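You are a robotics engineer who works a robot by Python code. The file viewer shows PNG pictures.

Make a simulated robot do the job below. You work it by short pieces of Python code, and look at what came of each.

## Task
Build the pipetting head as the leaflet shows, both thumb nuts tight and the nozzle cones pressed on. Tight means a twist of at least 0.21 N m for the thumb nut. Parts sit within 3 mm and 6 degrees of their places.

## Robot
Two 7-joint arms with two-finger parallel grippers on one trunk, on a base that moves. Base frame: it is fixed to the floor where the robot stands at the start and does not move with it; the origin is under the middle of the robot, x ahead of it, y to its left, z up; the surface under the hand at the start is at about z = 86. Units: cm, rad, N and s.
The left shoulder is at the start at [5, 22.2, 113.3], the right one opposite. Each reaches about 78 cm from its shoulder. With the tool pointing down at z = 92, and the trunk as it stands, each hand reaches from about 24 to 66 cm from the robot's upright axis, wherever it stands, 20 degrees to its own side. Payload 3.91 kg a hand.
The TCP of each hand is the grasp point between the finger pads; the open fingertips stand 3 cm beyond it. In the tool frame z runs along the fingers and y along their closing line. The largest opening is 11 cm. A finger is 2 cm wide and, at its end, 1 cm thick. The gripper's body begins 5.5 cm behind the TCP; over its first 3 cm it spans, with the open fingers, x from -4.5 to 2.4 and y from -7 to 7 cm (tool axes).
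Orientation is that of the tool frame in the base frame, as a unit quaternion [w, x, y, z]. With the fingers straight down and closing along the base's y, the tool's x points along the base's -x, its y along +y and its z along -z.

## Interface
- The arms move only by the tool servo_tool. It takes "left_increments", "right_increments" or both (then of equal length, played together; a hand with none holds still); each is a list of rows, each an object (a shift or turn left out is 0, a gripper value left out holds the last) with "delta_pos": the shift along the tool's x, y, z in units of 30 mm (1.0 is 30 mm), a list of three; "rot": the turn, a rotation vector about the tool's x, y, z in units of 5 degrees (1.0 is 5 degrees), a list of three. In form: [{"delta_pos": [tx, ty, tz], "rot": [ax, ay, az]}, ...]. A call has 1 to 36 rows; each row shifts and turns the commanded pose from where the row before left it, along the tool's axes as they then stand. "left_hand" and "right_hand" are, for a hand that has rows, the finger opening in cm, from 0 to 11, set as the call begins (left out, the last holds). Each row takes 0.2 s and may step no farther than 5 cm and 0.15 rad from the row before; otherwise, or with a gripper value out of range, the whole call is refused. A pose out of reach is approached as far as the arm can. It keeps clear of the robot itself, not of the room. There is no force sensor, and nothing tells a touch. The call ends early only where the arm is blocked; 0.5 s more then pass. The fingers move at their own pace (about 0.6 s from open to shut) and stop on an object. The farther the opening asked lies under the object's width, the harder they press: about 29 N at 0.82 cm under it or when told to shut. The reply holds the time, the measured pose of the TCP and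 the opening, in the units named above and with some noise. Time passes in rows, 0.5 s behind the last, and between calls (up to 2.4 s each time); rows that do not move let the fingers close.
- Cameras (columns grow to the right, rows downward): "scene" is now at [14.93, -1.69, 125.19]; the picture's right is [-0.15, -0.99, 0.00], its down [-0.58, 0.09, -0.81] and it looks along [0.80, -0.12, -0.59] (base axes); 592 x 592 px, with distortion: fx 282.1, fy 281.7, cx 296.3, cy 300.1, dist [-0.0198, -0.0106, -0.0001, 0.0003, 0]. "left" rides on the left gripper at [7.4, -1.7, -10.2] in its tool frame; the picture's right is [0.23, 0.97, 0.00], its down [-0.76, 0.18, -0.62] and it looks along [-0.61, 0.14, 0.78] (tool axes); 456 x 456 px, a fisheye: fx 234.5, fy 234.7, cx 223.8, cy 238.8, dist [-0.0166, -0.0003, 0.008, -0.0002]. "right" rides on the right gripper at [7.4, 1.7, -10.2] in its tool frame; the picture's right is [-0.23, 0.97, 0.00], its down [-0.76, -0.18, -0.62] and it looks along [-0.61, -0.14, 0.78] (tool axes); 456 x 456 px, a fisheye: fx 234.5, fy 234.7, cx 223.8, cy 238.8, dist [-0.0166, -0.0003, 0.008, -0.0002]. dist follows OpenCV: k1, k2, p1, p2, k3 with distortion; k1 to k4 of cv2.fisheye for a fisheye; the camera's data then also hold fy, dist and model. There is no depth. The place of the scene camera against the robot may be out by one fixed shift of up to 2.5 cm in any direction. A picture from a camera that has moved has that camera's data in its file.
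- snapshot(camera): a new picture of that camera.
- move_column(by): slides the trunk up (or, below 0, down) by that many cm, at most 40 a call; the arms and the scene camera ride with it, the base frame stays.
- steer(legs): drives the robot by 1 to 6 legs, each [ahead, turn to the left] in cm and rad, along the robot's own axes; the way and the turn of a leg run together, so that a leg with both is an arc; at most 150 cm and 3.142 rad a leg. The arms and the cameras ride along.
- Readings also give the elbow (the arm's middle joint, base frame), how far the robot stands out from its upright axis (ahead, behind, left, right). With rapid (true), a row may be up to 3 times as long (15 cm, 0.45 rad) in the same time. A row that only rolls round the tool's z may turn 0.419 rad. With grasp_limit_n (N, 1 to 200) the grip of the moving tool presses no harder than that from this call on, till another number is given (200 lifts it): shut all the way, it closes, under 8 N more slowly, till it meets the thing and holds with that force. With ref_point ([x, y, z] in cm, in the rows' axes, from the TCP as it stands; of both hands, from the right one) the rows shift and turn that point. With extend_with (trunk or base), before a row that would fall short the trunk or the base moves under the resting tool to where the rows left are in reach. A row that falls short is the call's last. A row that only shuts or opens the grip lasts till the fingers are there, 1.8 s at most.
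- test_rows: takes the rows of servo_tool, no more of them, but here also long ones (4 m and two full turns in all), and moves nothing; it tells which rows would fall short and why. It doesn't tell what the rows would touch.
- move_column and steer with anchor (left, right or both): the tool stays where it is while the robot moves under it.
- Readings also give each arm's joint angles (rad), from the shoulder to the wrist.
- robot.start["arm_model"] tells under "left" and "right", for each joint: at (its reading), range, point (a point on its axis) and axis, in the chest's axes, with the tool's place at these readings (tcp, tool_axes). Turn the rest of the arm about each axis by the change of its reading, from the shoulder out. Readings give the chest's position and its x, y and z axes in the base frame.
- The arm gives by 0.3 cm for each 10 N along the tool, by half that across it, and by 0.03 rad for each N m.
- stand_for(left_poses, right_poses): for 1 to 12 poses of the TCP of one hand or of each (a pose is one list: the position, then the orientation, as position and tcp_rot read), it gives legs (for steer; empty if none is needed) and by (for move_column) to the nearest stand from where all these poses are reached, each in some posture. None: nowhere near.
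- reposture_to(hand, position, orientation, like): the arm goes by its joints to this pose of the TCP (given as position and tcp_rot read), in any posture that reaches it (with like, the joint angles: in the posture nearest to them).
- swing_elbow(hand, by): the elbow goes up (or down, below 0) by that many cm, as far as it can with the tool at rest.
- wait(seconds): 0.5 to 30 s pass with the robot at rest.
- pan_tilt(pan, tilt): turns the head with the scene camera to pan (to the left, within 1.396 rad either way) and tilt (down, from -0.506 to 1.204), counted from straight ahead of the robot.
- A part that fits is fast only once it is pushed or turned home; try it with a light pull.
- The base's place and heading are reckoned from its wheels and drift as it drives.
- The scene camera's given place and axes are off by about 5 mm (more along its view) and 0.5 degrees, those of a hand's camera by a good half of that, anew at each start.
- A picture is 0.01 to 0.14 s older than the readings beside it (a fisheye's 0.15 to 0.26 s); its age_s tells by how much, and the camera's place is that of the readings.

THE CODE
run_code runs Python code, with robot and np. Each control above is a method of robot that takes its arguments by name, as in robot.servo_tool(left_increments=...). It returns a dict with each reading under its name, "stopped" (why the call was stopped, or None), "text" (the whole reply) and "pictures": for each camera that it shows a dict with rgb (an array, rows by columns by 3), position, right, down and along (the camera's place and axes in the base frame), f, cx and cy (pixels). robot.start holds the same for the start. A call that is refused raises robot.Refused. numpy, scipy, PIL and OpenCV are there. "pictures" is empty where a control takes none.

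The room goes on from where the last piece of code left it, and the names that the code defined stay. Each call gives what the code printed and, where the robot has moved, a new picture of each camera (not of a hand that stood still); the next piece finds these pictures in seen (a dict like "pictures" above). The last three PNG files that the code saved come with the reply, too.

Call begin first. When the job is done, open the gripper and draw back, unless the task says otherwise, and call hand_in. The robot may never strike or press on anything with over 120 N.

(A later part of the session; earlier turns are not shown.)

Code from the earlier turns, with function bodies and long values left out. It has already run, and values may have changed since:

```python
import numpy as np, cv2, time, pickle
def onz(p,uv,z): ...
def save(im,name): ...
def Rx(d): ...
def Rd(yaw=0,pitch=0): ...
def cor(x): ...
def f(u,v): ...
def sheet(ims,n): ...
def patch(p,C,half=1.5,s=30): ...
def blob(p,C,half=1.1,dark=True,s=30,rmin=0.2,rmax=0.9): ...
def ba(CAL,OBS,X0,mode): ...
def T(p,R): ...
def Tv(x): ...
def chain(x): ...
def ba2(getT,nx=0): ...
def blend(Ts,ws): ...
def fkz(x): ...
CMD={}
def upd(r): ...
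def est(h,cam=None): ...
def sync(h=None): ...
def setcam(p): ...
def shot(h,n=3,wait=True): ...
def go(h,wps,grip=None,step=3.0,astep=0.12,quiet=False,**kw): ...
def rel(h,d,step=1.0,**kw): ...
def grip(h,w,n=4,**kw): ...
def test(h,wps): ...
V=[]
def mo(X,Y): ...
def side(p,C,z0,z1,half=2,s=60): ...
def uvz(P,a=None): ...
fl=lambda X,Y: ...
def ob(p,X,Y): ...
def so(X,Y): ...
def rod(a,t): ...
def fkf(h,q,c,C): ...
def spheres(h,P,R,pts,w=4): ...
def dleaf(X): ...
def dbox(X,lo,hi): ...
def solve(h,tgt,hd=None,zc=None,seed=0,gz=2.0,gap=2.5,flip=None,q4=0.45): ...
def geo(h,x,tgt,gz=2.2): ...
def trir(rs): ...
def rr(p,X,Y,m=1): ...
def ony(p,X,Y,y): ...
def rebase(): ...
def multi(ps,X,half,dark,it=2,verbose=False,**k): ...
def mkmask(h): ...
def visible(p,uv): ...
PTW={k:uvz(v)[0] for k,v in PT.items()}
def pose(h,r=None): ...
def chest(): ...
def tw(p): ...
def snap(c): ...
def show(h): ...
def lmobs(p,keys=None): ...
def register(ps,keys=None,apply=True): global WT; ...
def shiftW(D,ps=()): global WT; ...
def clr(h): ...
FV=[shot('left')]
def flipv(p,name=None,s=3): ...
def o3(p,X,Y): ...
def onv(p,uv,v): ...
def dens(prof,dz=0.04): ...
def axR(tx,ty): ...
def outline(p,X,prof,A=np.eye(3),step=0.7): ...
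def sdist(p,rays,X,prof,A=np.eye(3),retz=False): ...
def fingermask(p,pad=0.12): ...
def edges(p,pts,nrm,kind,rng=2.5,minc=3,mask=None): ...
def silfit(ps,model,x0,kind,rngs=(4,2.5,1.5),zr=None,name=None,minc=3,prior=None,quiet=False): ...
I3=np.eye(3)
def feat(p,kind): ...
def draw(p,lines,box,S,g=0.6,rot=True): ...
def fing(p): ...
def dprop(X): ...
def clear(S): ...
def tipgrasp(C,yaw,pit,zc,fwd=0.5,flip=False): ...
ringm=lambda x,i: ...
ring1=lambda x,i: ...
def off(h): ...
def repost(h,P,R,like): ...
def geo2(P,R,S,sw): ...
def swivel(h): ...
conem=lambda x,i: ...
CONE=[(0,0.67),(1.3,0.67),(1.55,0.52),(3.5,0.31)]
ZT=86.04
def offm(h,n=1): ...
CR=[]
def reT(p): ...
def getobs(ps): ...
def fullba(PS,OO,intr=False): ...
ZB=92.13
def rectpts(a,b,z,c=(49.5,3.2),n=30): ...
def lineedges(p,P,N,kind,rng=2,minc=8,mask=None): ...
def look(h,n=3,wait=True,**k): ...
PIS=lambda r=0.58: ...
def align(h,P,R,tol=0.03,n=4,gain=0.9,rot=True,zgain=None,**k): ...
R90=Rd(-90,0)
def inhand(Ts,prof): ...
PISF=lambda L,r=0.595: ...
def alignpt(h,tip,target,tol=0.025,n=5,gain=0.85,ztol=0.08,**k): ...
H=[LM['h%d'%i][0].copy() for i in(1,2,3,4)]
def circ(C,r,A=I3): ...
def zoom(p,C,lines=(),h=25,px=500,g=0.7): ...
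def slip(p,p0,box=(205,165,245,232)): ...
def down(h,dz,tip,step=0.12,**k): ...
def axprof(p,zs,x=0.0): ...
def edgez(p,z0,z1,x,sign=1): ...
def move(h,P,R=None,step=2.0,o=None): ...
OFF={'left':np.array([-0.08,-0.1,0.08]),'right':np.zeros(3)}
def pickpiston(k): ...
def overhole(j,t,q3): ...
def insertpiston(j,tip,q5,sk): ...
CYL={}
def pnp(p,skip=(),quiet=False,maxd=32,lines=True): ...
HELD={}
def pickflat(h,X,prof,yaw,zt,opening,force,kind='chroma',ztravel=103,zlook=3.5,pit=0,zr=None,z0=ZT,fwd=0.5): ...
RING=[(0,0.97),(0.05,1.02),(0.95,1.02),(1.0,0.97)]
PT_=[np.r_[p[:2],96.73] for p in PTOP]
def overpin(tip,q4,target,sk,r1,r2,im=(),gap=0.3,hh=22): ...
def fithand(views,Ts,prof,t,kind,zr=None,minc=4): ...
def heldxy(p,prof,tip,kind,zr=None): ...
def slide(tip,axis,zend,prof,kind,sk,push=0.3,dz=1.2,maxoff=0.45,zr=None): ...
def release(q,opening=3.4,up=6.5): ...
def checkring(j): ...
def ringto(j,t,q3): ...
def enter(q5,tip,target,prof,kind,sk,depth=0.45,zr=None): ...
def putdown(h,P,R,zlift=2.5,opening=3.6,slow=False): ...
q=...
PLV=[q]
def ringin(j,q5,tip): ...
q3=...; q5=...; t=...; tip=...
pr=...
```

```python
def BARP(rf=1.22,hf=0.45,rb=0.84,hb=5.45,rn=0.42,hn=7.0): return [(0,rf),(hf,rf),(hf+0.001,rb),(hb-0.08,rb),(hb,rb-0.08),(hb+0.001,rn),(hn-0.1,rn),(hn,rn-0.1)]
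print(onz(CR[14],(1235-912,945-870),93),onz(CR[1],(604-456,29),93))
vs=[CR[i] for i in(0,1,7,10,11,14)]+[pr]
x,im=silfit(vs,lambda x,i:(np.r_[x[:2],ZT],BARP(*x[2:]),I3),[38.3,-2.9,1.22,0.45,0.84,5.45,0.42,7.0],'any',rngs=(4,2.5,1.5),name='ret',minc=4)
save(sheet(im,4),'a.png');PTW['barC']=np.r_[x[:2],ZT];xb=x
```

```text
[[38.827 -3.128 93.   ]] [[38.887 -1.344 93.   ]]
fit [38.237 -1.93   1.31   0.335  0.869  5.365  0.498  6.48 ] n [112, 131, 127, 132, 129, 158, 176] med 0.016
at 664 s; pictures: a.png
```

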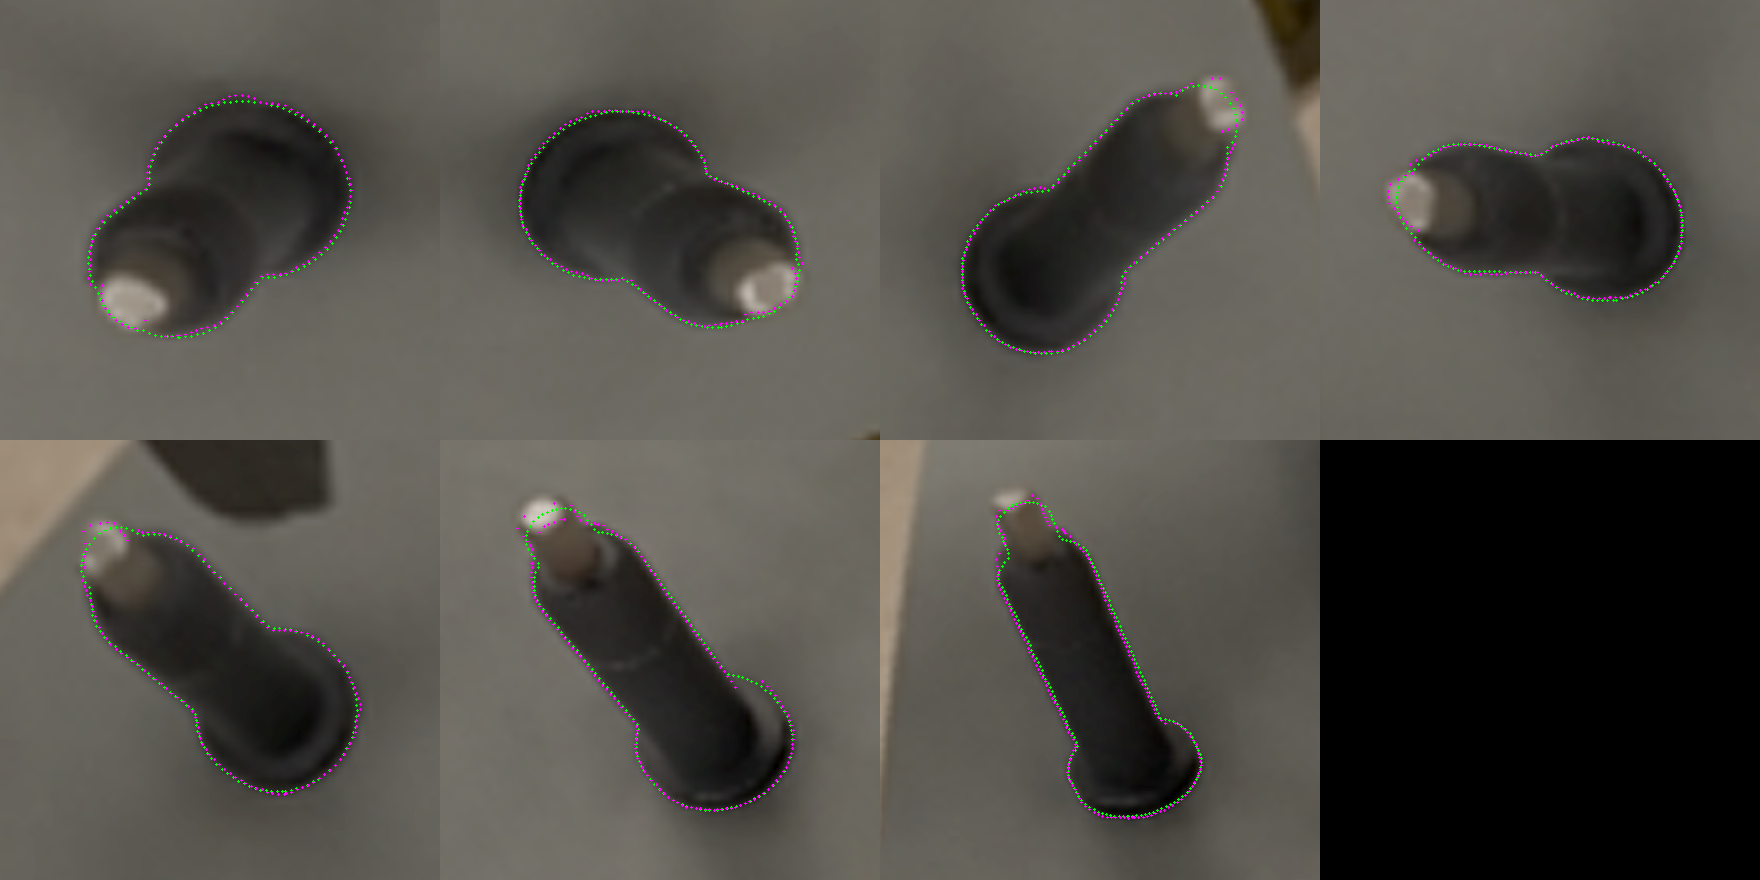

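```python
BAR=[(0,1.3),(0.37,1.3),(0.371,0.87),(5.3,0.87),(5.4,0.79),(5.401,0.48),(6.7,0.44),(6.9,0.33)]
def barrelto(j,t,q3,via):
    rel('left',[0,0,108-CMD['left'][0][2]],step=2.0,quiet=True)
    go('left',via+[(np.r_[PT_[j][:2],108],R90),(np.r_[PT_[j][:2],96.73+t[2]+1.6]-OFF['left'],R90)],step=2.0,quiet=True)
    HELD['left']=(t,BAR)
    q4=look('left');pr=look('right',wait=False)
    m=inhand([q3['T'],q4['T'],q4['T']],lambda x:BAR)
    x,im=silfit([q3,q4,pr],m,[t[0],0,t[2],0,0],'dark',rngs=(2.5,1.5,1.2),name='ret',minc=4,zr=(0,5.2),quiet=False)
    tip,im=fithand([q3,q4,pr],[q3['T'],q4['T'],q4['T']],BAR,t,'dark',zr=(0,0.6))
    q5=overpin(tip,q4,PT_[j],['P%d'%j],1.3,0.48,im,gap=0.28)
    return tip,q5
OFF['left']=np.array([-0.2,0.05,0.2])
t,q3,im=pickflat('left',PTW['barB']+[-0.1,0.05,0],BAR,-60,2.9,3.4,18,kind='dark',zr=(0,5.2),zlook=4.8,ztravel=98);show('left')
tip,q5=barrelto(0,t,q3,[([52,20,108],Rd(-80,0))])
```

```text
pick e [ 0.197  0.025 -4.873] part [49.107 33.961]
  pick e [-0.225  0.039  0.045] part [49.097 33.987]
  pick e [-0.109 -0.054  0.11 ] part [49.092 33.976]
  pick e [ 0.009 -0.052 -0.126] part [49.067 33.956]
  foot in tool [-0.058 -0.004  6.026]
width 1.65
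left [49.12 34.06 94.01] ypr [-60.1   0.   -0.2] w 1.65 q [1.021, 1.527, -1.328, 2.22, 1.365, -1.344, -0.33] elb [ 27.  51. 120.] zc 121.28
 pnp left ['s1', 's3', 'r1', 'r3'] 34 d [ 0.02   0.072 -0.107] sd [0.021 0.018 0.037] med 0.21 tcp [ 49.304   8.763 104.23 ]
 pnp right ['s2', 's4', 'P3'] 49 d [-0.012 -0.08  -0.027] sd [0.02  0.021 0.044] med 0.37 tcp [ 47.678 -13.096 104.157]
fit [-0.113  0.04   6.173  0.052 -0.008] n [73, 74, 122] med 0.025
fit [-0.159  0.052  6.239] n [73, 73, 34] med 0.022
  e [-0.087  0.053 -0.384] tilt [-0.34 -0.28] pnp d [-0.01  0.04 -0.08]
  e [-0.059 -0.049 -0.105] tilt [-0.38 -0.26] pnp d [-0.01  0.08  0.02]
  e [-0.059 -0.042 -0.017] tilt [-0.34 -0.26] pnp d [ 0.01  0.04 -0.03]
  e [ 0.023  0.071 -0.015] tilt [-0.33 -0.28] pnp d [-0.01  0.08 -0.05]
  e [ 0.016  0.067 -0.007] tilt [-0.34 -0.27] pnp d [-0.    0.08 -0.06]
  e [-0.079  0.046 -0.019] tilt [-0.33 -0.28] pnp d [-0.04  0.07 -0.04]
at 687 s; pictures: scene, left, a.png
```

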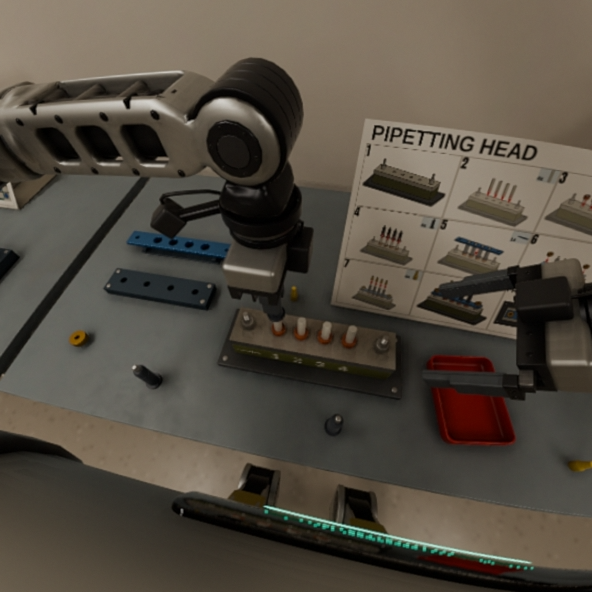

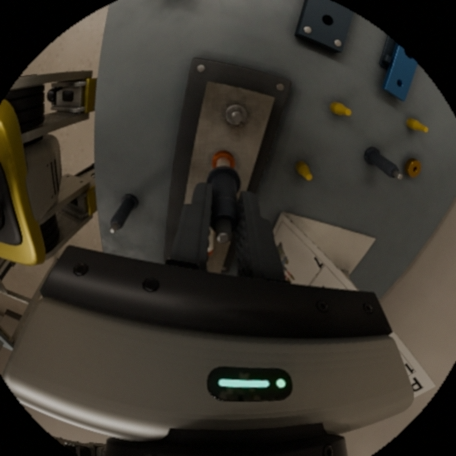

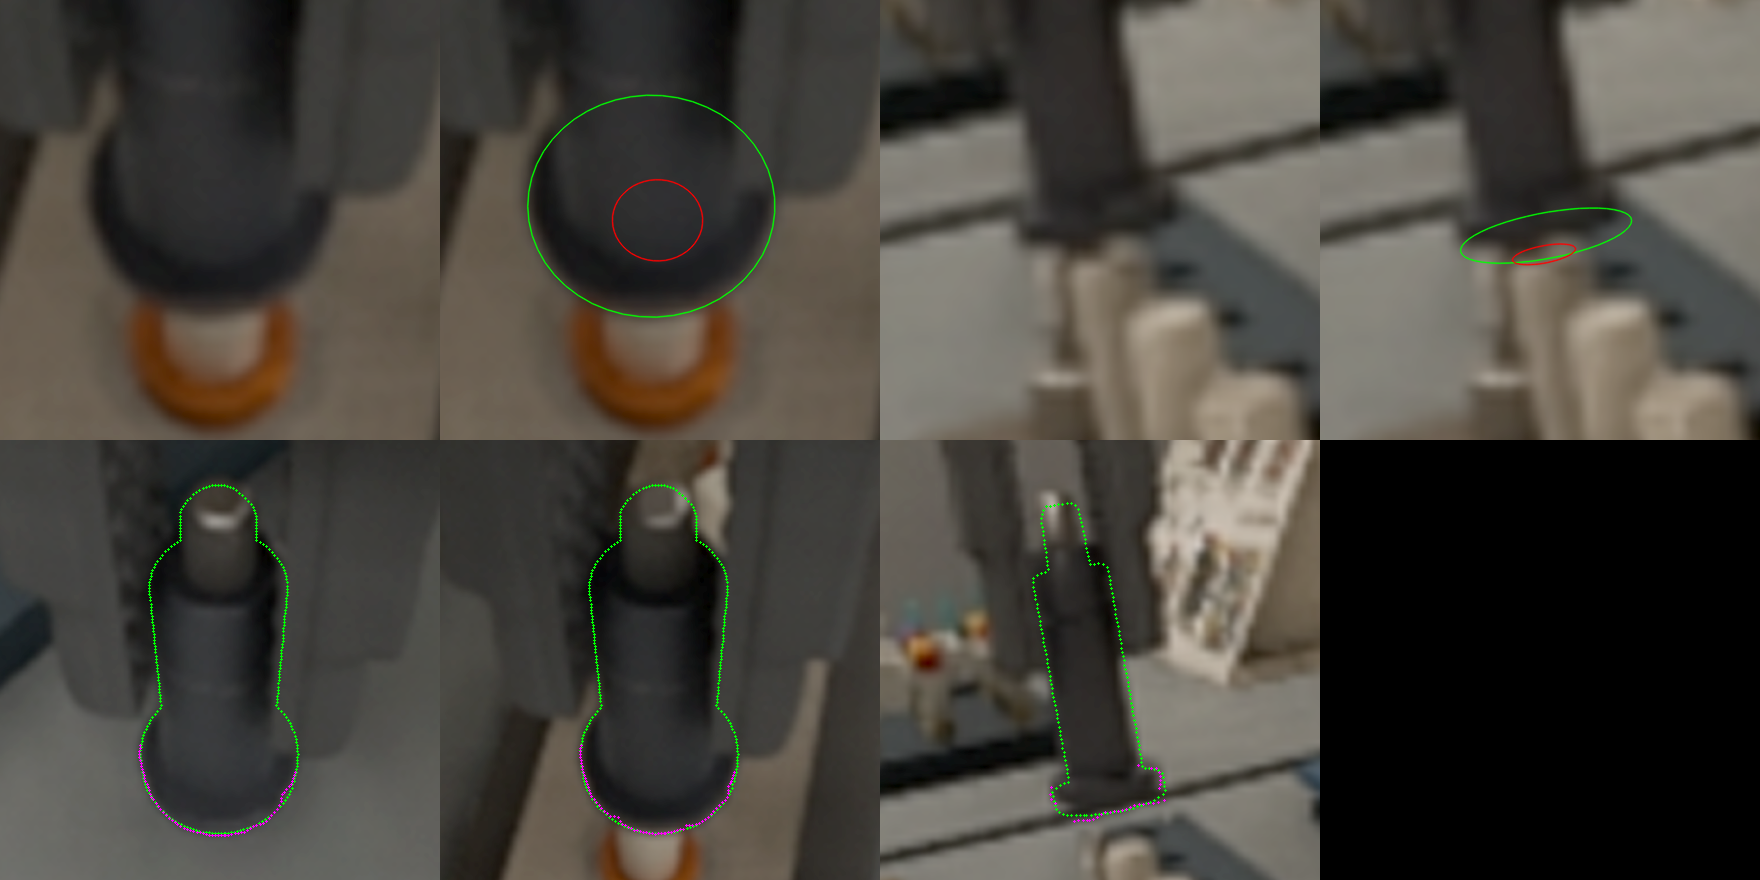

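```python
pr=look('right',wait=False,quiet=True)
def fithand2(views,Ts,prof,t,kind,zr=None,rngs=(1.2,1.0),minc=5):
    m=inhand(Ts,lambda x:prof)
    return silfit(views,lambda x,i:m(np.r_[x,0,0],i),t,kind,rngs=rngs,name='ret',minc=minc,zr=zr)
tip,im=fithand2([q3,q5,pr],[q3['T'],q5['T'],q5['T']],BAR,np.array([-0.06,0.04,6.03]),'dark',zr=(0,2.5))
save(sheet(im,3),'a.png')
q5=alignpt('left',tip,PT_[0]+[0,0,0.28],skip=['P0'],tol=0.05,ztol=0.13,gain=0.7,n=4)
pr=look('right',wait=False,quiet=True)
b_=(q5['T']@np.r_[tip,1])[:3];L=[(circ(b_,1.3),(0,255,0)),(circ(PT_[0],0.48),(255,0,0))]
save(np.hstack([zoom(q5,PT_[0],L,h=30,px=440),zoom(pr,PT_[0]+[0,0,0.5],h=22,px=440),zoom(pr,PT_[0]+[0,0,0.5],L,h=22,px=440)]),'b.png')
```

```text
fit [-0.082  0.02   6.029] n [72, 69, 66] med 0.025
  e [-0.05  -0.031 -0.222] tilt [-0.34 -0.26] pnp d [-0.04  0.07 -0.05]
  e [ 0.068 -0.102 -0.113] tilt [-0.41 -0.25] pnp d [ 0.01  0.06 -0.09]
  e [-0.012 -0.046  0.034] tilt [-0.38 -0.26] pnp d [ 0.03  0.08 -0.01]
at 689 s; pictures: scene, a.png, b.png
```

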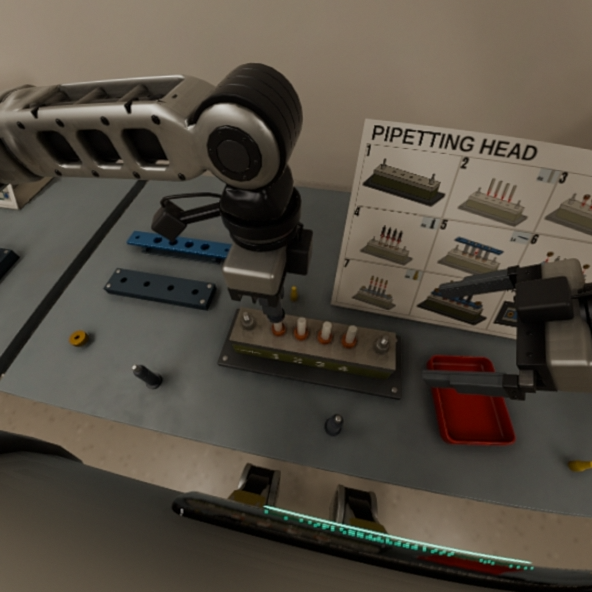

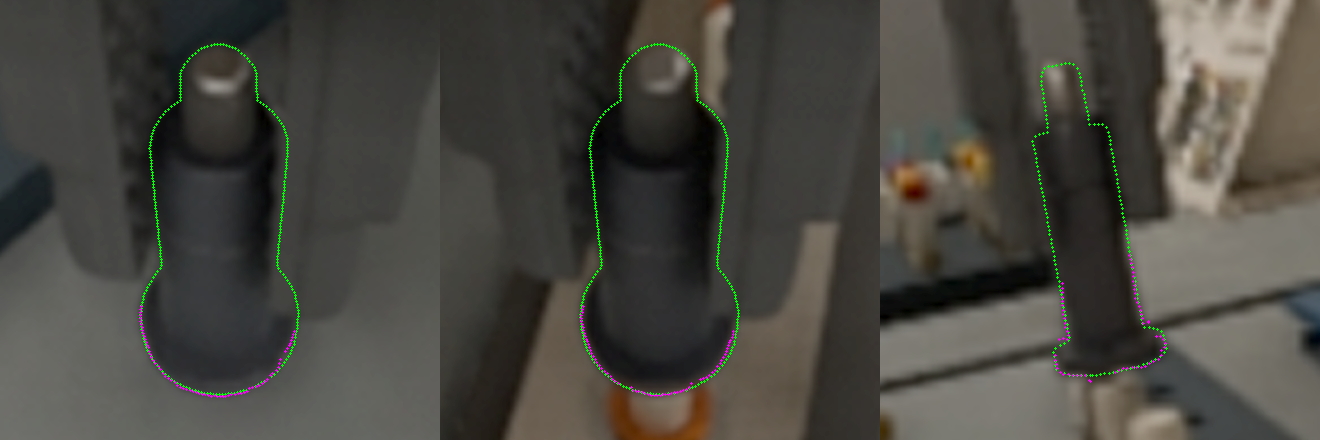

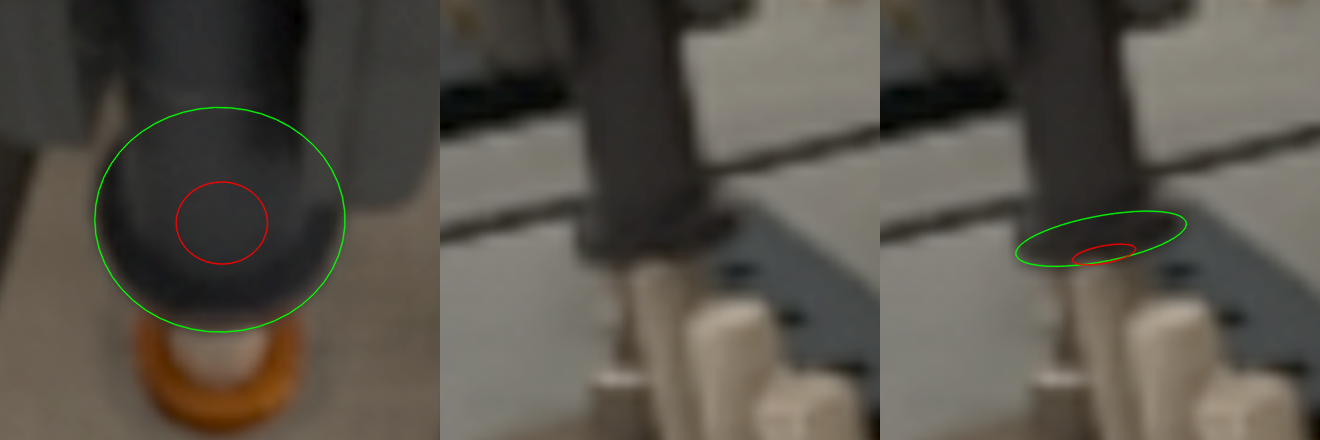

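```python
ZR=ZB+1.03
ok,q=enter(q5,tip,PT_[0],BAR,'dark',['P0'],zr=(0,0.6))
if ok: q=slide(tip,H[0],ZR,BAR,'dark',['P0'],push=0.3,dz=1.0,maxoff=0.6,zr=(0,0.6))
pr=look('right',wait=False,quiet=True)
save(np.hstack([zoom(q,H[0]+[0,0,3],h=45,px=500),zoom(pr,H[0]+[0,0,3],h=40,px=500)]),'a.png')
```

```text
tip [49.492  8.616 96.418] tcp-cmd [-0.173  0.104  0.222] tilt [-0.37 -0.31] w 1.65
  shift in hand [ 0.015 -0.007]
  tip [49.468  8.656 95.227] tcp-cmd [-0.2    0.146  0.031] held [-0.136  0.01 ] w 1.65
  tip [49.447  8.624 94.295] tcp-cmd [-0.224  0.141  0.099] held [-0.104 -0.004] w 1.65
  tip [49.568  8.598 93.449] tcp-cmd [-0.134  0.115  0.139] held [ 0.113 -0.139] w 1.65
  tip [49.468  8.581 93.186] tcp-cmd [-0.203  0.092  0.465] held [-0.02  -0.027] w 1.65
at 699 s; pictures: scene, left, a.png
```

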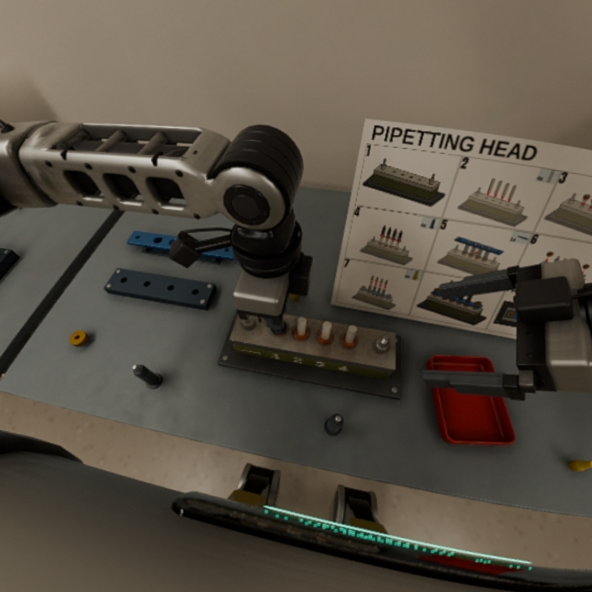

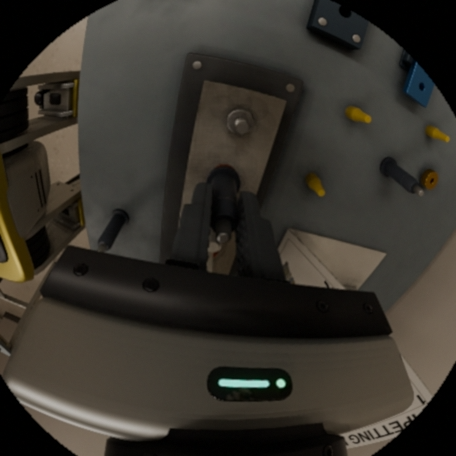

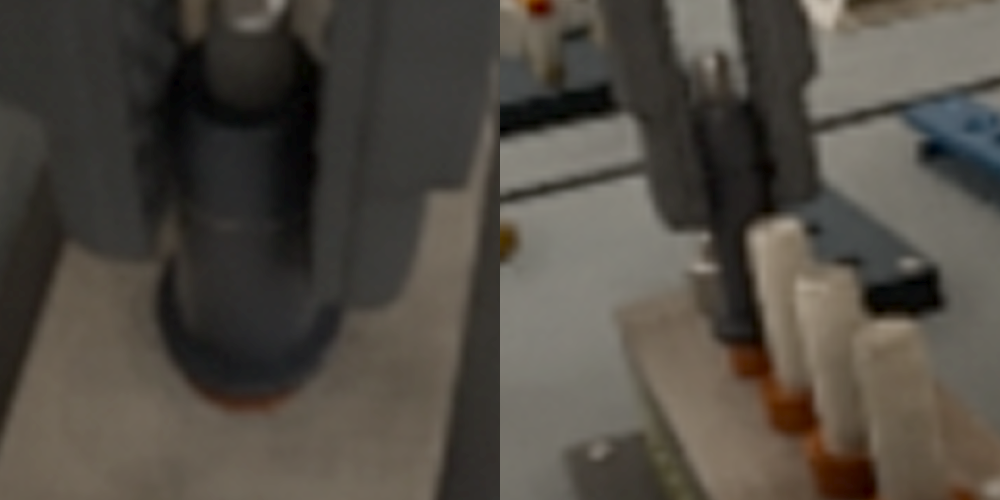

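```python
def barrelto(j,t,q3,via):
    rel('left',[0,0,108-CMD['left'][0][2]],step=2.0,quiet=True)
    go('left',via+[(np.r_[PT_[j][:2],108],R90),(np.r_[PT_[j][:2],96.73+t[2]+1.2]-OFF['left'],R90)],step=2.0,quiet=True)
    HELD['left']=(t,BAR)
    q4=look('left');rel('left',PT_[j]+[0,0,0.5]-(q4['T']@np.r_[t,1])[:3],step=0.5,quiet=True)
    q4=look('left');pr=look('right',wait=False)
    tip,im=fithand2([q3,q4,pr],[q3['T'],q4['T'],q4['T']],BAR,np.array([t[0],0.02,t[2]]),'dark',zr=(0,2.5),rngs=(1.6,1.0))
    if abs(tip[2]-t[2])>0.17:print('CHECK z',t,tip)
    q5=alignpt('left',tip,PT_[j]+[0,0,0.28],skip=['P%d'%j],tol=0.05,ztol=0.13,gain=0.7,n=5);pr=look('right',wait=False,quiet=True)
    b_=(q5['T']@np.r_[tip,1])[:3];L=[(circ(b_,1.3),(0,255,0)),(circ(PT_[j],0.48),(255,0,0))]
    save(sheet([zoom(q5,PT_[j],h=30,px=440),zoom(q5,PT_[j],L,h=30,px=440),zoom(pr,PT_[j]+[0,0,0.5],h=24,px=440),zoom(pr,PT_[j]+[0,0,0.5],L,h=24,px=440)]+im,4),'a.png')
    return tip,q5
def barrelout(j,q):
    release(q,3.4,6.0);CYL.pop('P%d'%j,None)
    q=look('left',quiet=True);pr=look('right',wait=False,quiet=True)
    x,im=silfit([q,pr],lambda x,i:(x[:3],BAR,axR(x[3],x[4])),np.r_[H[j][:2],ZR,0,0],'dark',rngs=(2,1.2),name='ret',minc=5,zr=(0,5.4));save(sheet(im,2),'b.png')
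    rel('left',[0,0,2],quiet=True)
barrelout(0,q)
t,q3,im=pickflat('left',PTW['barD']+[-0.1,0.05,0],BAR,-10,2.9,3.4,18,kind='dark',zr=(0,5.2),zlook=4.8,ztravel=106);show('left')
tip,q5=barrelto(1,t,q3,[([58,12,108],Rd(-60,0))])
```

```text
width 3.37
fit [49.423  8.543 93.203 -0.006  0.018] n [137, 100] med 0.027
  pick e [ 0.246  0.101 -4.697] part [69.158 13.317]
  pick e [ 0.065  0.016 -0.057] part [69.152 13.303]
  foot in tool [-0.075  0.014  5.957]
width 1.68
left [69.07 13.23 94.05] ypr [-10.2   0.1   0.1] w 1.68 q [1.347, 0.531, -1.524, 1.421, 1.391, -1.48, 0.724] elb [ 50.  34. 116.] zc 121.93
 pnp left ['s1', 's3'] 44 d [-0.04   0.064  0.017] sd [0.023 0.018 0.036] med 0.22 tcp [ 49.423   5.029 103.932]
 pnp left ['s1', 's3'] 43 d [-0.03   0.058 -0.022] sd [0.022 0.017 0.036] med 0.32 tcp [ 49.461   4.99  103.142]
 pnp right ['s2', 's4', 'P3'] 43 d [-0.011 -0.062 -0.019] sd [0.02  0.021 0.046] med 0.38 tcp [ 47.687 -13.086 104.157]
fit [-0.144  0.006  6.057] n [47, 58, 41] med 0.019
  e [-0.005  0.189 -0.096] tilt [-0.06  0.04] pnp d [-0.03  0.05 -0.  ]
  e [0.028 0.082 0.011] tilt [-0.04  0.02] pnp d [-0.02  0.04 -0.03]
  e [ 0.068 -0.108  0.015] tilt [-0.02  0.04] pnp d [-0.04  0.08 -0.04]
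  e [ 0.034 -0.006  0.036] tilt [-0.04  0.04] pnp d [-0.05  0.06 -0.01]
at 726 s; pictures: scene, left, b.png, a.png
```

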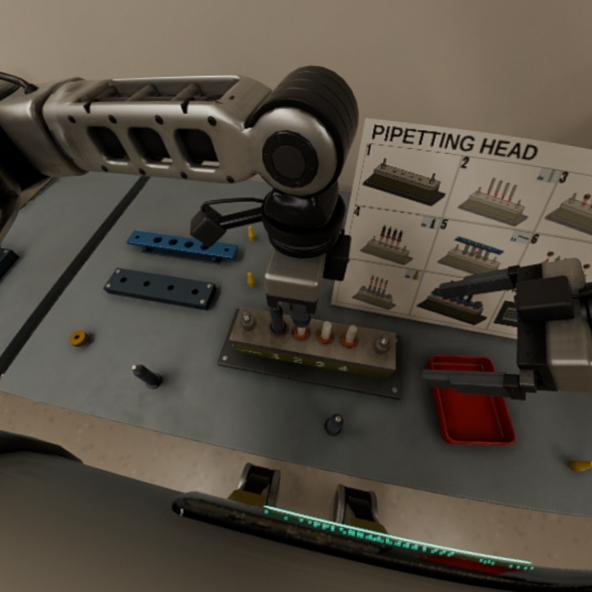

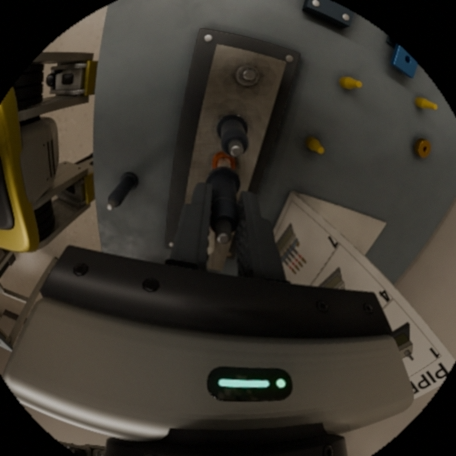

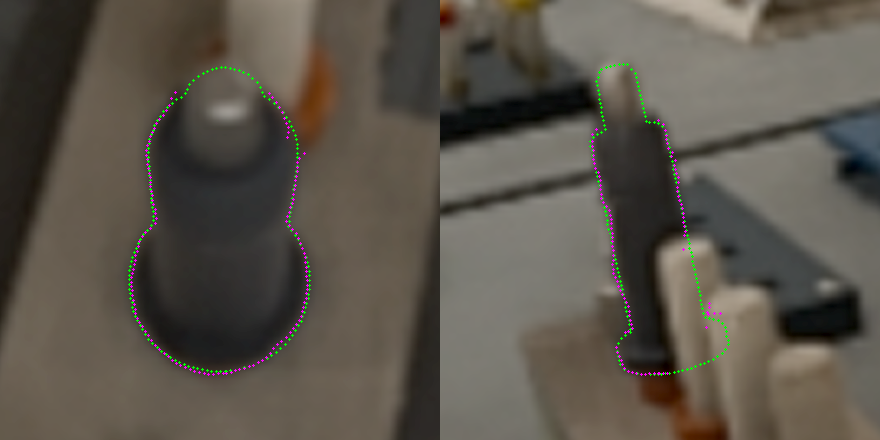

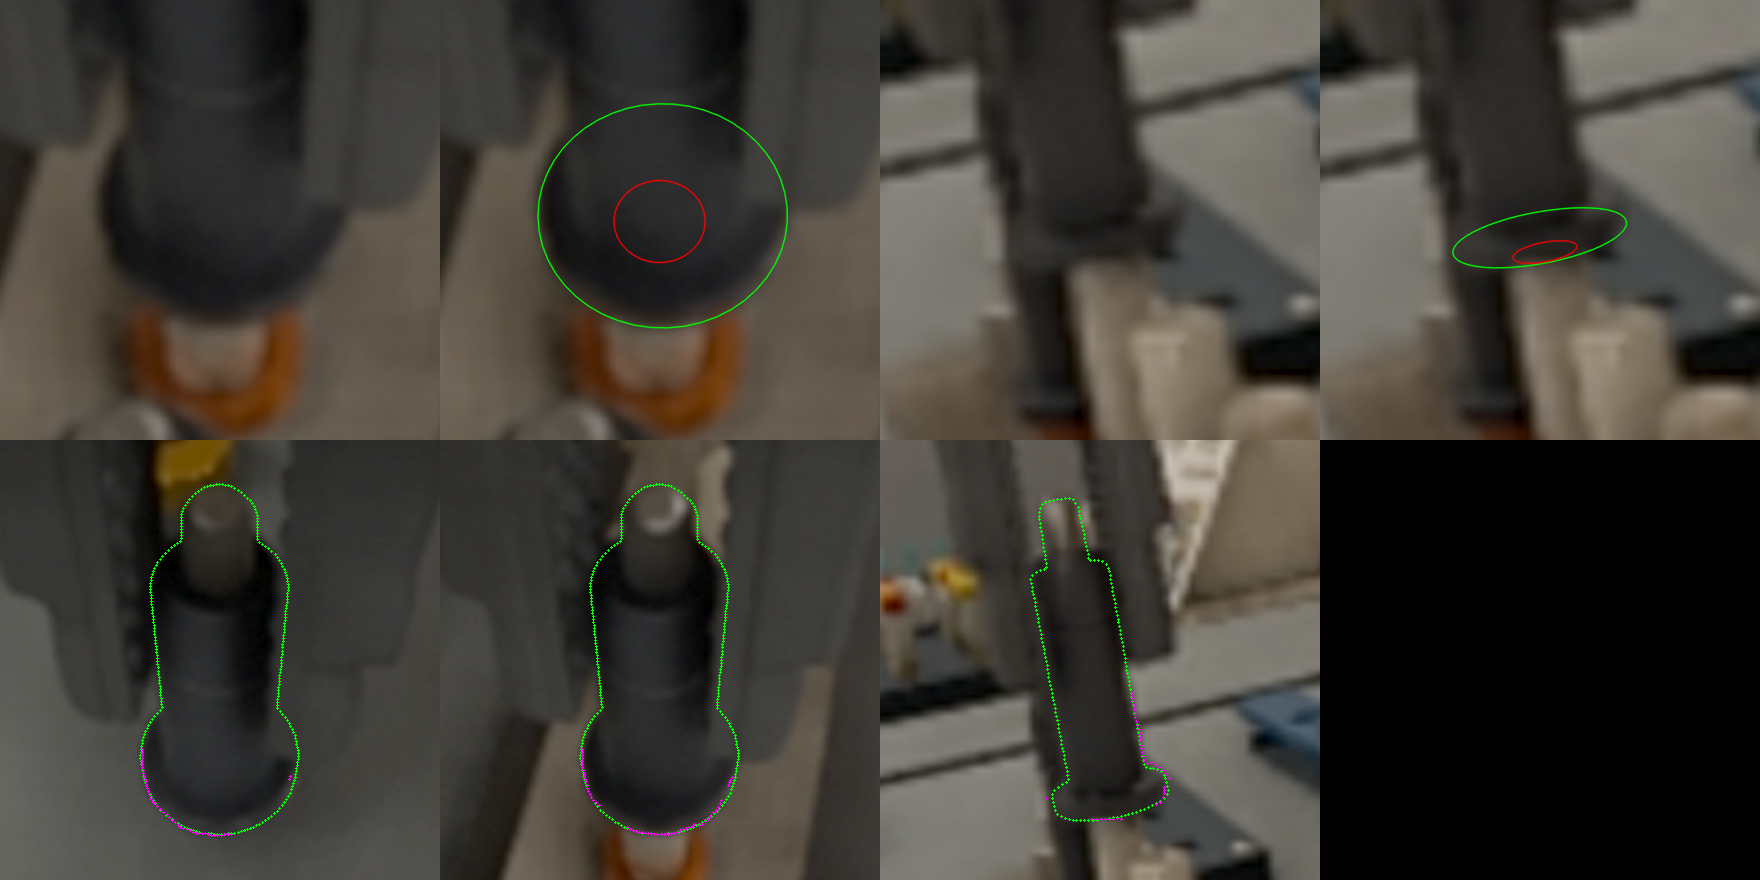

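```python
def barrelin(j,q5,tip):
    ok,q=enter(q5,tip,PT_[j],BAR,'dark',['P%d'%j],zr=(0,0.6))
    if ok:
        q=slide(tip,H[j],ZR,BAR,'dark',['P%d'%j],push=0.3,dz=1.1,maxoff=0.65,zr=(0,0.6))
        if (q['T']@np.r_[tip,1])[2]<ZR+0.2: barrelout(j,q);return True
    return False
print(barrelin(1,q5,tip))
```

```text
tip [49.486  5.135 96.304] tcp-cmd [-0.275  0.104  0.161] tilt [-0.05  0.05] w 1.68
  shift in hand [-0.006 -0.002]
  tip [49.543  5.016 95.191] tcp-cmd [-0.217  0.07   0.148] held [-0.281  0.054] w 1.68
  tip [49.307  5.014 94.221] tcp-cmd [-0.455  0.067  0.278] held [-0.138  0.004] w 1.68
  tip [49.494  5.023 93.192] tcp-cmd [-0.346  0.081  0.06 ] held [0.005 0.13 ] w 1.68
  tip [49.549  4.978 93.189] tcp-cmd [-0.286  0.036  0.39 ] held [-0.245  0.05 ] w 1.68
width 3.38
fit [49.561  4.843 93.162 -0.003  0.04 ] n [134, 57] med 0.021
True
at 740 s; pictures: scene, left, b.png
```

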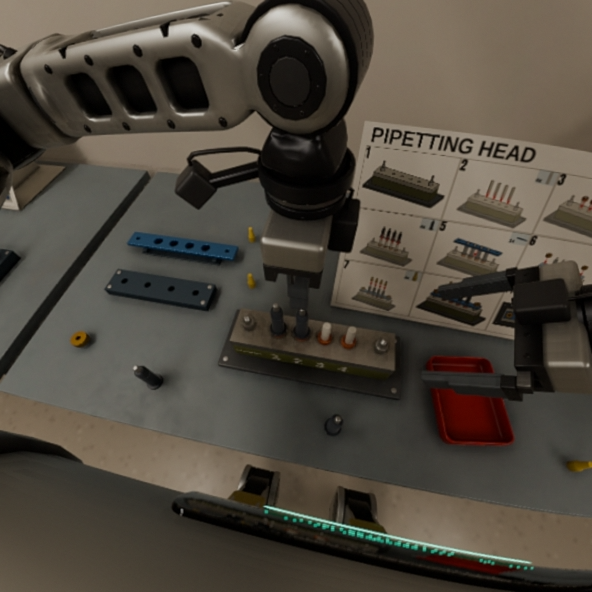

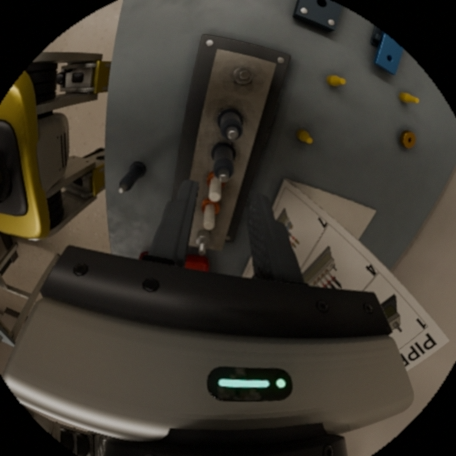

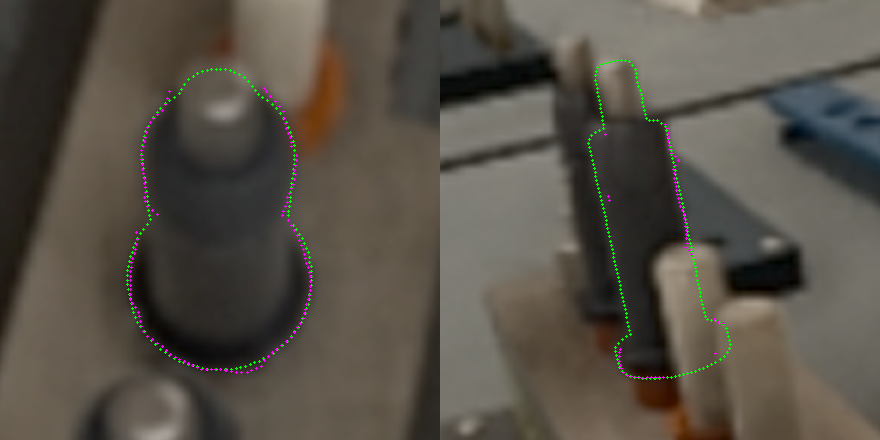

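```python
go('left',[([58,13,107],Rd(-50,0)),([73,15,100],Rd(-10,10))],quiet=True);NV=[look('left')]
go('left',[([75,15,94],Rd(-10,0))],quiet=True);NV.append(look('left'))
x,im=silfit(NV+[PLV[0],FV[0]],lambda x,i:(np.r_[x[:2],ZT],[(0,x[2]-0.08),(0.08,x[2]),(x[3]-0.08,x[2]),(x[3],x[2]-0.08)],I3),[76.8,14.75,1.38,1.7],'chroma',name='ret');save(sheet(im,4),'a.png')
NUT=[(0,x[2]-0.08),(0.08,x[2]),(x[3]-0.08,x[2]),(x[3],x[2]-0.08)];PTW['nutB']=np.r_[x[:2],ZT]
```

```text
pnp left ['coneA', 'coneB'] 0 d [-0.    -0.013 -0.001] sd [0.033 0.029 0.068] med 0.47 tcp [ 72.666  14.975 100.21 ]
 pnp left ['coneA'] 0 d [-0.101  0.054  0.047] sd [0.032 0.027 0.075] med 0.13 tcp [74.759 14.961 94.203]
fit [77.075 14.647  1.262  1.486] n [97, 107, 74, 107] med 0.051
at 744 s; pictures: scene, left, a.png
```

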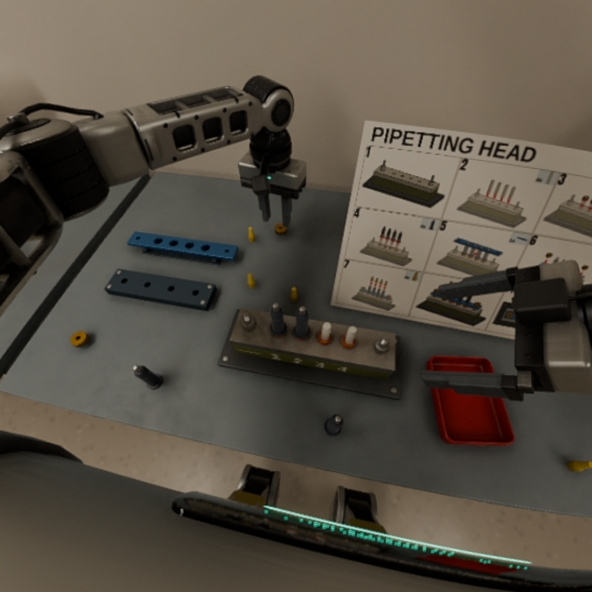

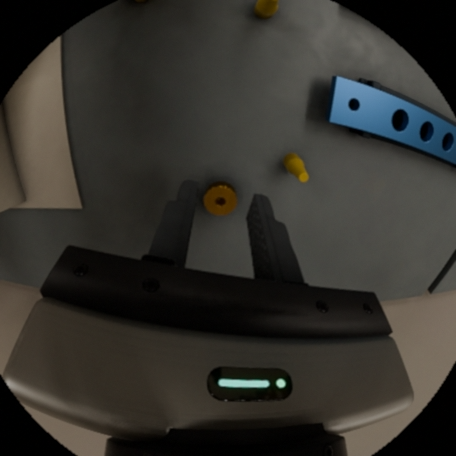

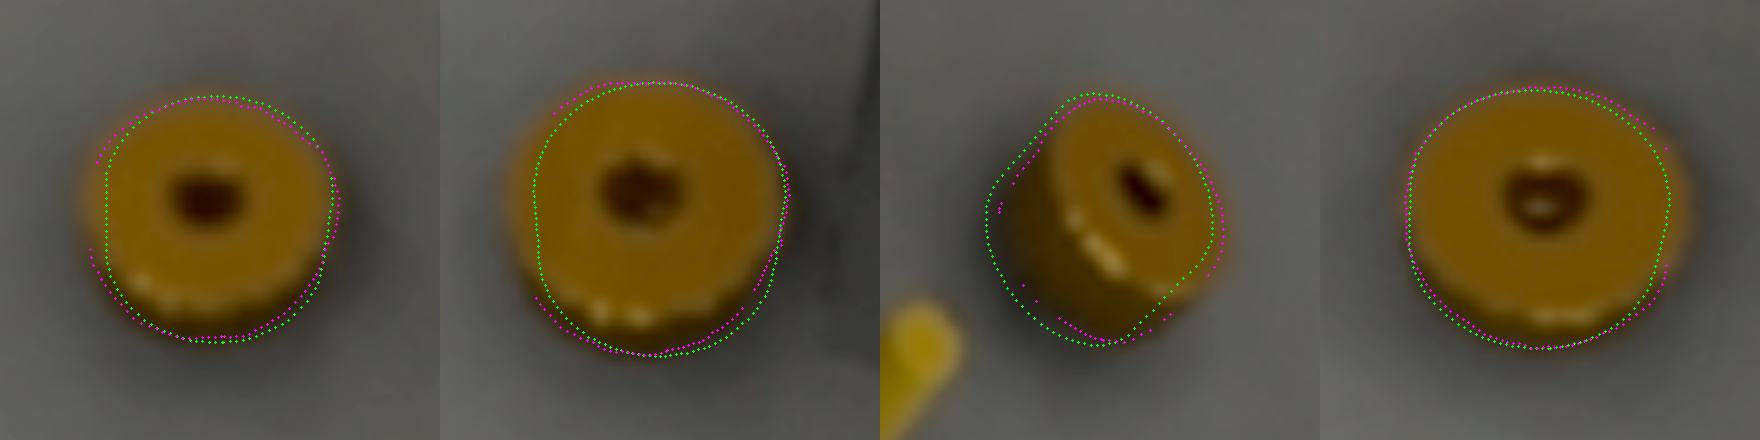

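```python
NUT=[(0,0.85),(0.5,0.85),(0.501,1.38),(1.62,1.38),(1.7,1.3)]
for k in('coneA','coneB'):CYL.pop(k)
OFF['left']=np.array([-0.25,0.05,0.2])
t,q3,im=pickflat('left',[76.85,14.75],NUT,-10,0.35,4.4,15,zr=(1.3,1.8),ztravel=93,zlook=3.0);show('left');ims=[im]
putdown('left',[49.5,35],Rd(-10,0),zlift=9,opening=4.4)
q=look('left',quiet=True);x,im=silfit([q],lambda x,i:(np.r_[x[:2],ZT],NUT,I3),[49.3,35],'chroma',zr=(1.3,1.8),name='ret');PTW['nutB']=np.r_[x,ZT];ims+=im
t,q3,im=pickflat('left',PTW['coneD'],CONE,-10,0.15,3.0,12,ztravel=97,zlook=4.3);ims.append(im)
putdown('left',[67.5,14],Rd(-10,0),zlift=2,opening=3.0,slow=True)
q=look('left',quiet=True);x,im=silfit([q],lambda x,i:(np.r_[x[:2],ZT],CONE,I3),[67.3,14],'chroma',name='ret');PTW['coneD']=np.r_[x,ZT];ims+=im
save(sheet(ims,4),'a.png')
```

```text
pick e [ 0.029  0.078 -2.915] part [76.845 14.643]
  pick e [-0.012  0.098 -0.044] part [76.898 14.723]
  pick e [-0.022  0.003 -0.017] part [76.855 14.785]
  foot in tool [0.026 0.003 3.367]
width 2.7
left [76.88 14.85 91.45] ypr [-10.1  -0.1   0. ] w 2.7 q [1.323, 0.311, -1.491, 0.862, 1.389, -1.419, 0.386] elb [ 52.  28. 115.] zc 122.01
width 4.38
fit [49.195 35.047] n [83] med 0.016
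  pick e [-0.155  0.118 -4.342] part [73.438 20.503]
  pick e [0.175 0.099 0.002] part [73.404 20.551]
  pick e [-0.027 -0.074 -0.039] part [73.398 20.506]
  pick e [-0.031  0.025 -0.082] part [73.434 20.503]
  foot in tool [0.026 0.031 3.232]
width 1.37
width 1.79
width 2.96
fit [67.297 13.998] n [101] med 0.032
at 792 s; pictures: scene, left, a.png
```

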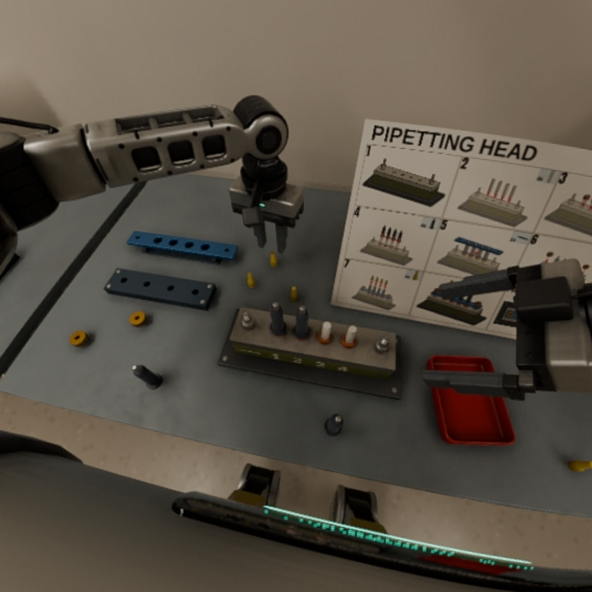

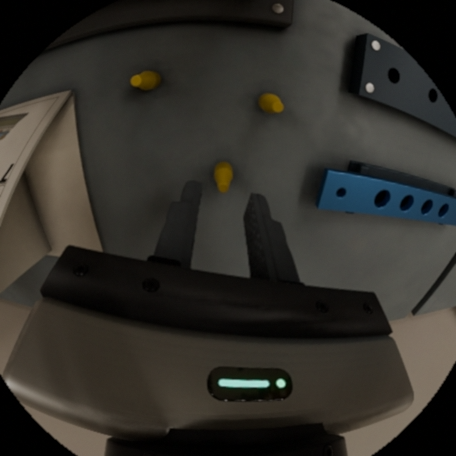

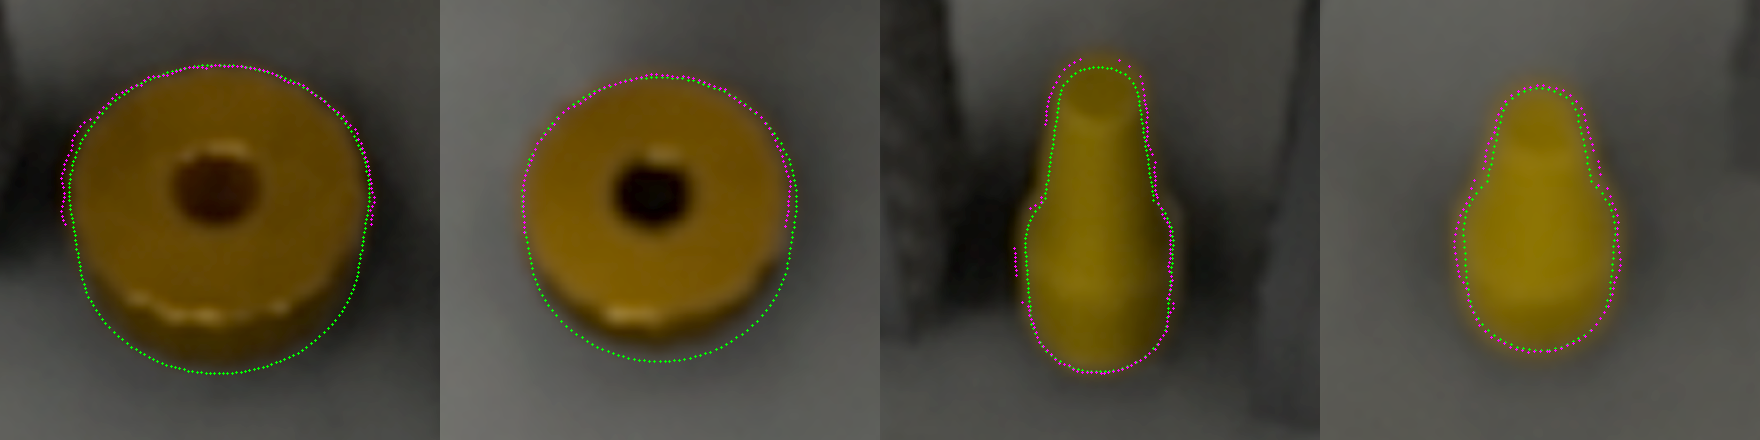

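```python
go('left',[([66,16,108],Rd(-20,0)),([58,20,108],Rd(-30,0))],quiet=True)
go('right',[([48,-17,106],Rd(75,45))],quiet=True)
r=upd(robot.steer(legs=[[-6,0]]));rebase()
go('left',[([54,14,108],Rd(-20,0))],quiet=True)
p=shot('left');register([p]);register([p]);print(chest());pnp(p)
w=[([45.5,-13,105],Rd(62,48))];test('right',w);go('right',w);pr=look('right')
```

```text
register ['s1', 's2', 's3', 'r1', 'r2', 'r3'] [0.047 0.046 0.064] res [0.01 0.1  0.01 0.01 0.08 0.04]
register ['s1', 's2', 's3', 'r1', 'r2', 'r3'] [0.    0.    0.001] res [0.01 0.1  0.01 0.01 0.08 0.04]
(array([ 12.761,  -0.824, 121.87 ]), array([[ 1.   ,  0.006, -0.   ],
       [-0.006,  1.   ,  0.   ],
       [ 0.   , -0.   ,  1.   ]]))
 pnp left ['s1', 's3', 'P2', 'P3'] 66 d [-0.026  0.015  0.016] sd [0.023 0.024 0.029] med 0.15 tcp [ 53.734  14.037 107.861]
every row is in reach
right [ 45.58 -13.05 105.14] ypr [ 61.9 -47.6   0.3] w 10.99 q [1.59, 1.311, -1.787, 2.508, 1.272, -0.625, 0.195] elb [ 27. -51. 122.] zc 121.87
  est-cmd [ 0.178 -0.04   0.117] [-0.166  0.305  0.176]
 pnp right ['s2', 's4', 'P3'] 43 d [-0.126 -0.025 -0.161] sd [0.021 0.023 0.052] med 0.34 tcp [ 45.563 -13.088 104.966]
at 800 s; pictures: scene, right, left
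```

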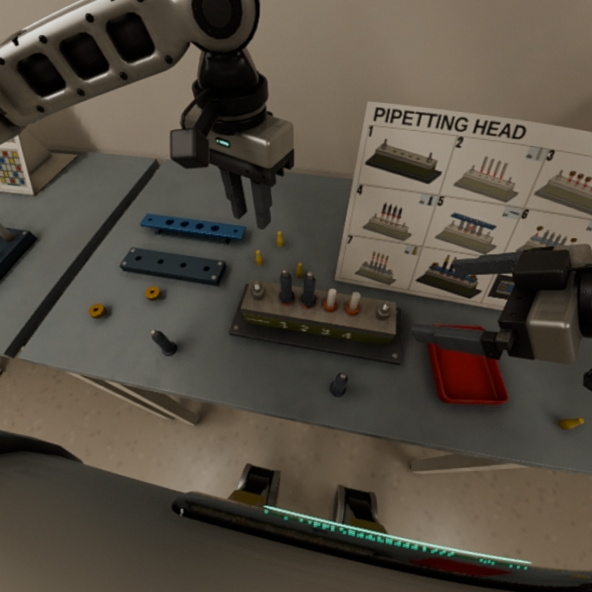

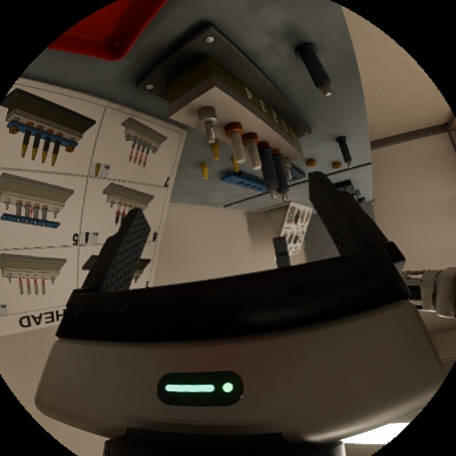

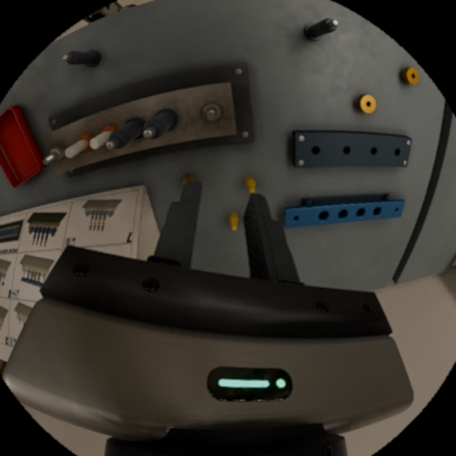

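```python
go('right',[([46,-15.5,105],Rd(64,48))],quiet=True)
OFF['left']=np.array([-0.1,0.0,0.0])
test('left',[([39.5,27.5,97.5],Rd(-50,0)),([39.5,27.5,92],None),([39.5,27.5,96],None),([46,22,108],None)])
t,q3,im=pickflat('left',PTW['barA']+[-0.1,0.05,0],BAR,-50,2.9,3.4,18,kind='dark',zr=(0,5.2),zlook=4.8,ztravel=97.5);show('left')
go('left',[([42,27,100],None),([47,25,106],None)],step=1.5,quiet=True)
tip,q5=barrelto(2,t,q3,[([50,14,108],Rd(-80,0))])
```

```text
every row is in reach
  pick e [-0.066 -0.093 -4.575] part [39.477 27.496]
  pick e [ 0.048  0.089 -0.151] part [39.469 27.522]
  pick e [ 0.058  0.005 -0.039] part [39.485 27.538]
  foot in tool [-0.026  0.038  5.939]
width 1.68
left [39.41 27.49 94.03] ypr [-50.   -0.    0.2] w 1.68 q [1.105, 1.443, -1.492, 2.428, 1.234, -1.365, 0.152] elb [ 23.  50. 119.] zc 121.87
 pnp left ['s1', 's3'] 51 d [-0.112  0.029  0.03 ] sd [0.026 0.018 0.034] med 0.29 tcp [ 49.411   1.288 103.824]
 pnp left ['s1', 's3'] 49 d [-0.1    0.024 -0.034] sd [0.026 0.018 0.034] med 0.33 tcp [ 49.376   1.409 103.157]
 pnp right ['s2', 's4', 'P3'] 35 d [-0.095  0.008 -0.084] sd [0.023 0.024 0.058] med 0.36 tcp [ 45.792 -15.52  104.917]
fit [-0.122  0.02   6.125] n [66, 62, 37] med 0.016
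CHECK z [-0.026  0.038  5.939] [-0.122  0.02   6.125]
  e [ 0.027  0.084 -0.026] tilt [0.07 0.  ] pnp d [-0.09  0.03 -0.03]
  e [-0.061 -0.028 -0.026] tilt [0.05 0.02] pnp d [-0.12  0.01 -0.05]
  e [-0.058 -0.027 -0.028] tilt [0.05 0.01] pnp d [-0.13  0.01 -0.05]
  e [ 0.047 -0.013 -0.003] tilt [0.07 0.01] pnp d [-0.12  0.01  0.01]
at 824 s; pictures: scene, right, left, a.png
```

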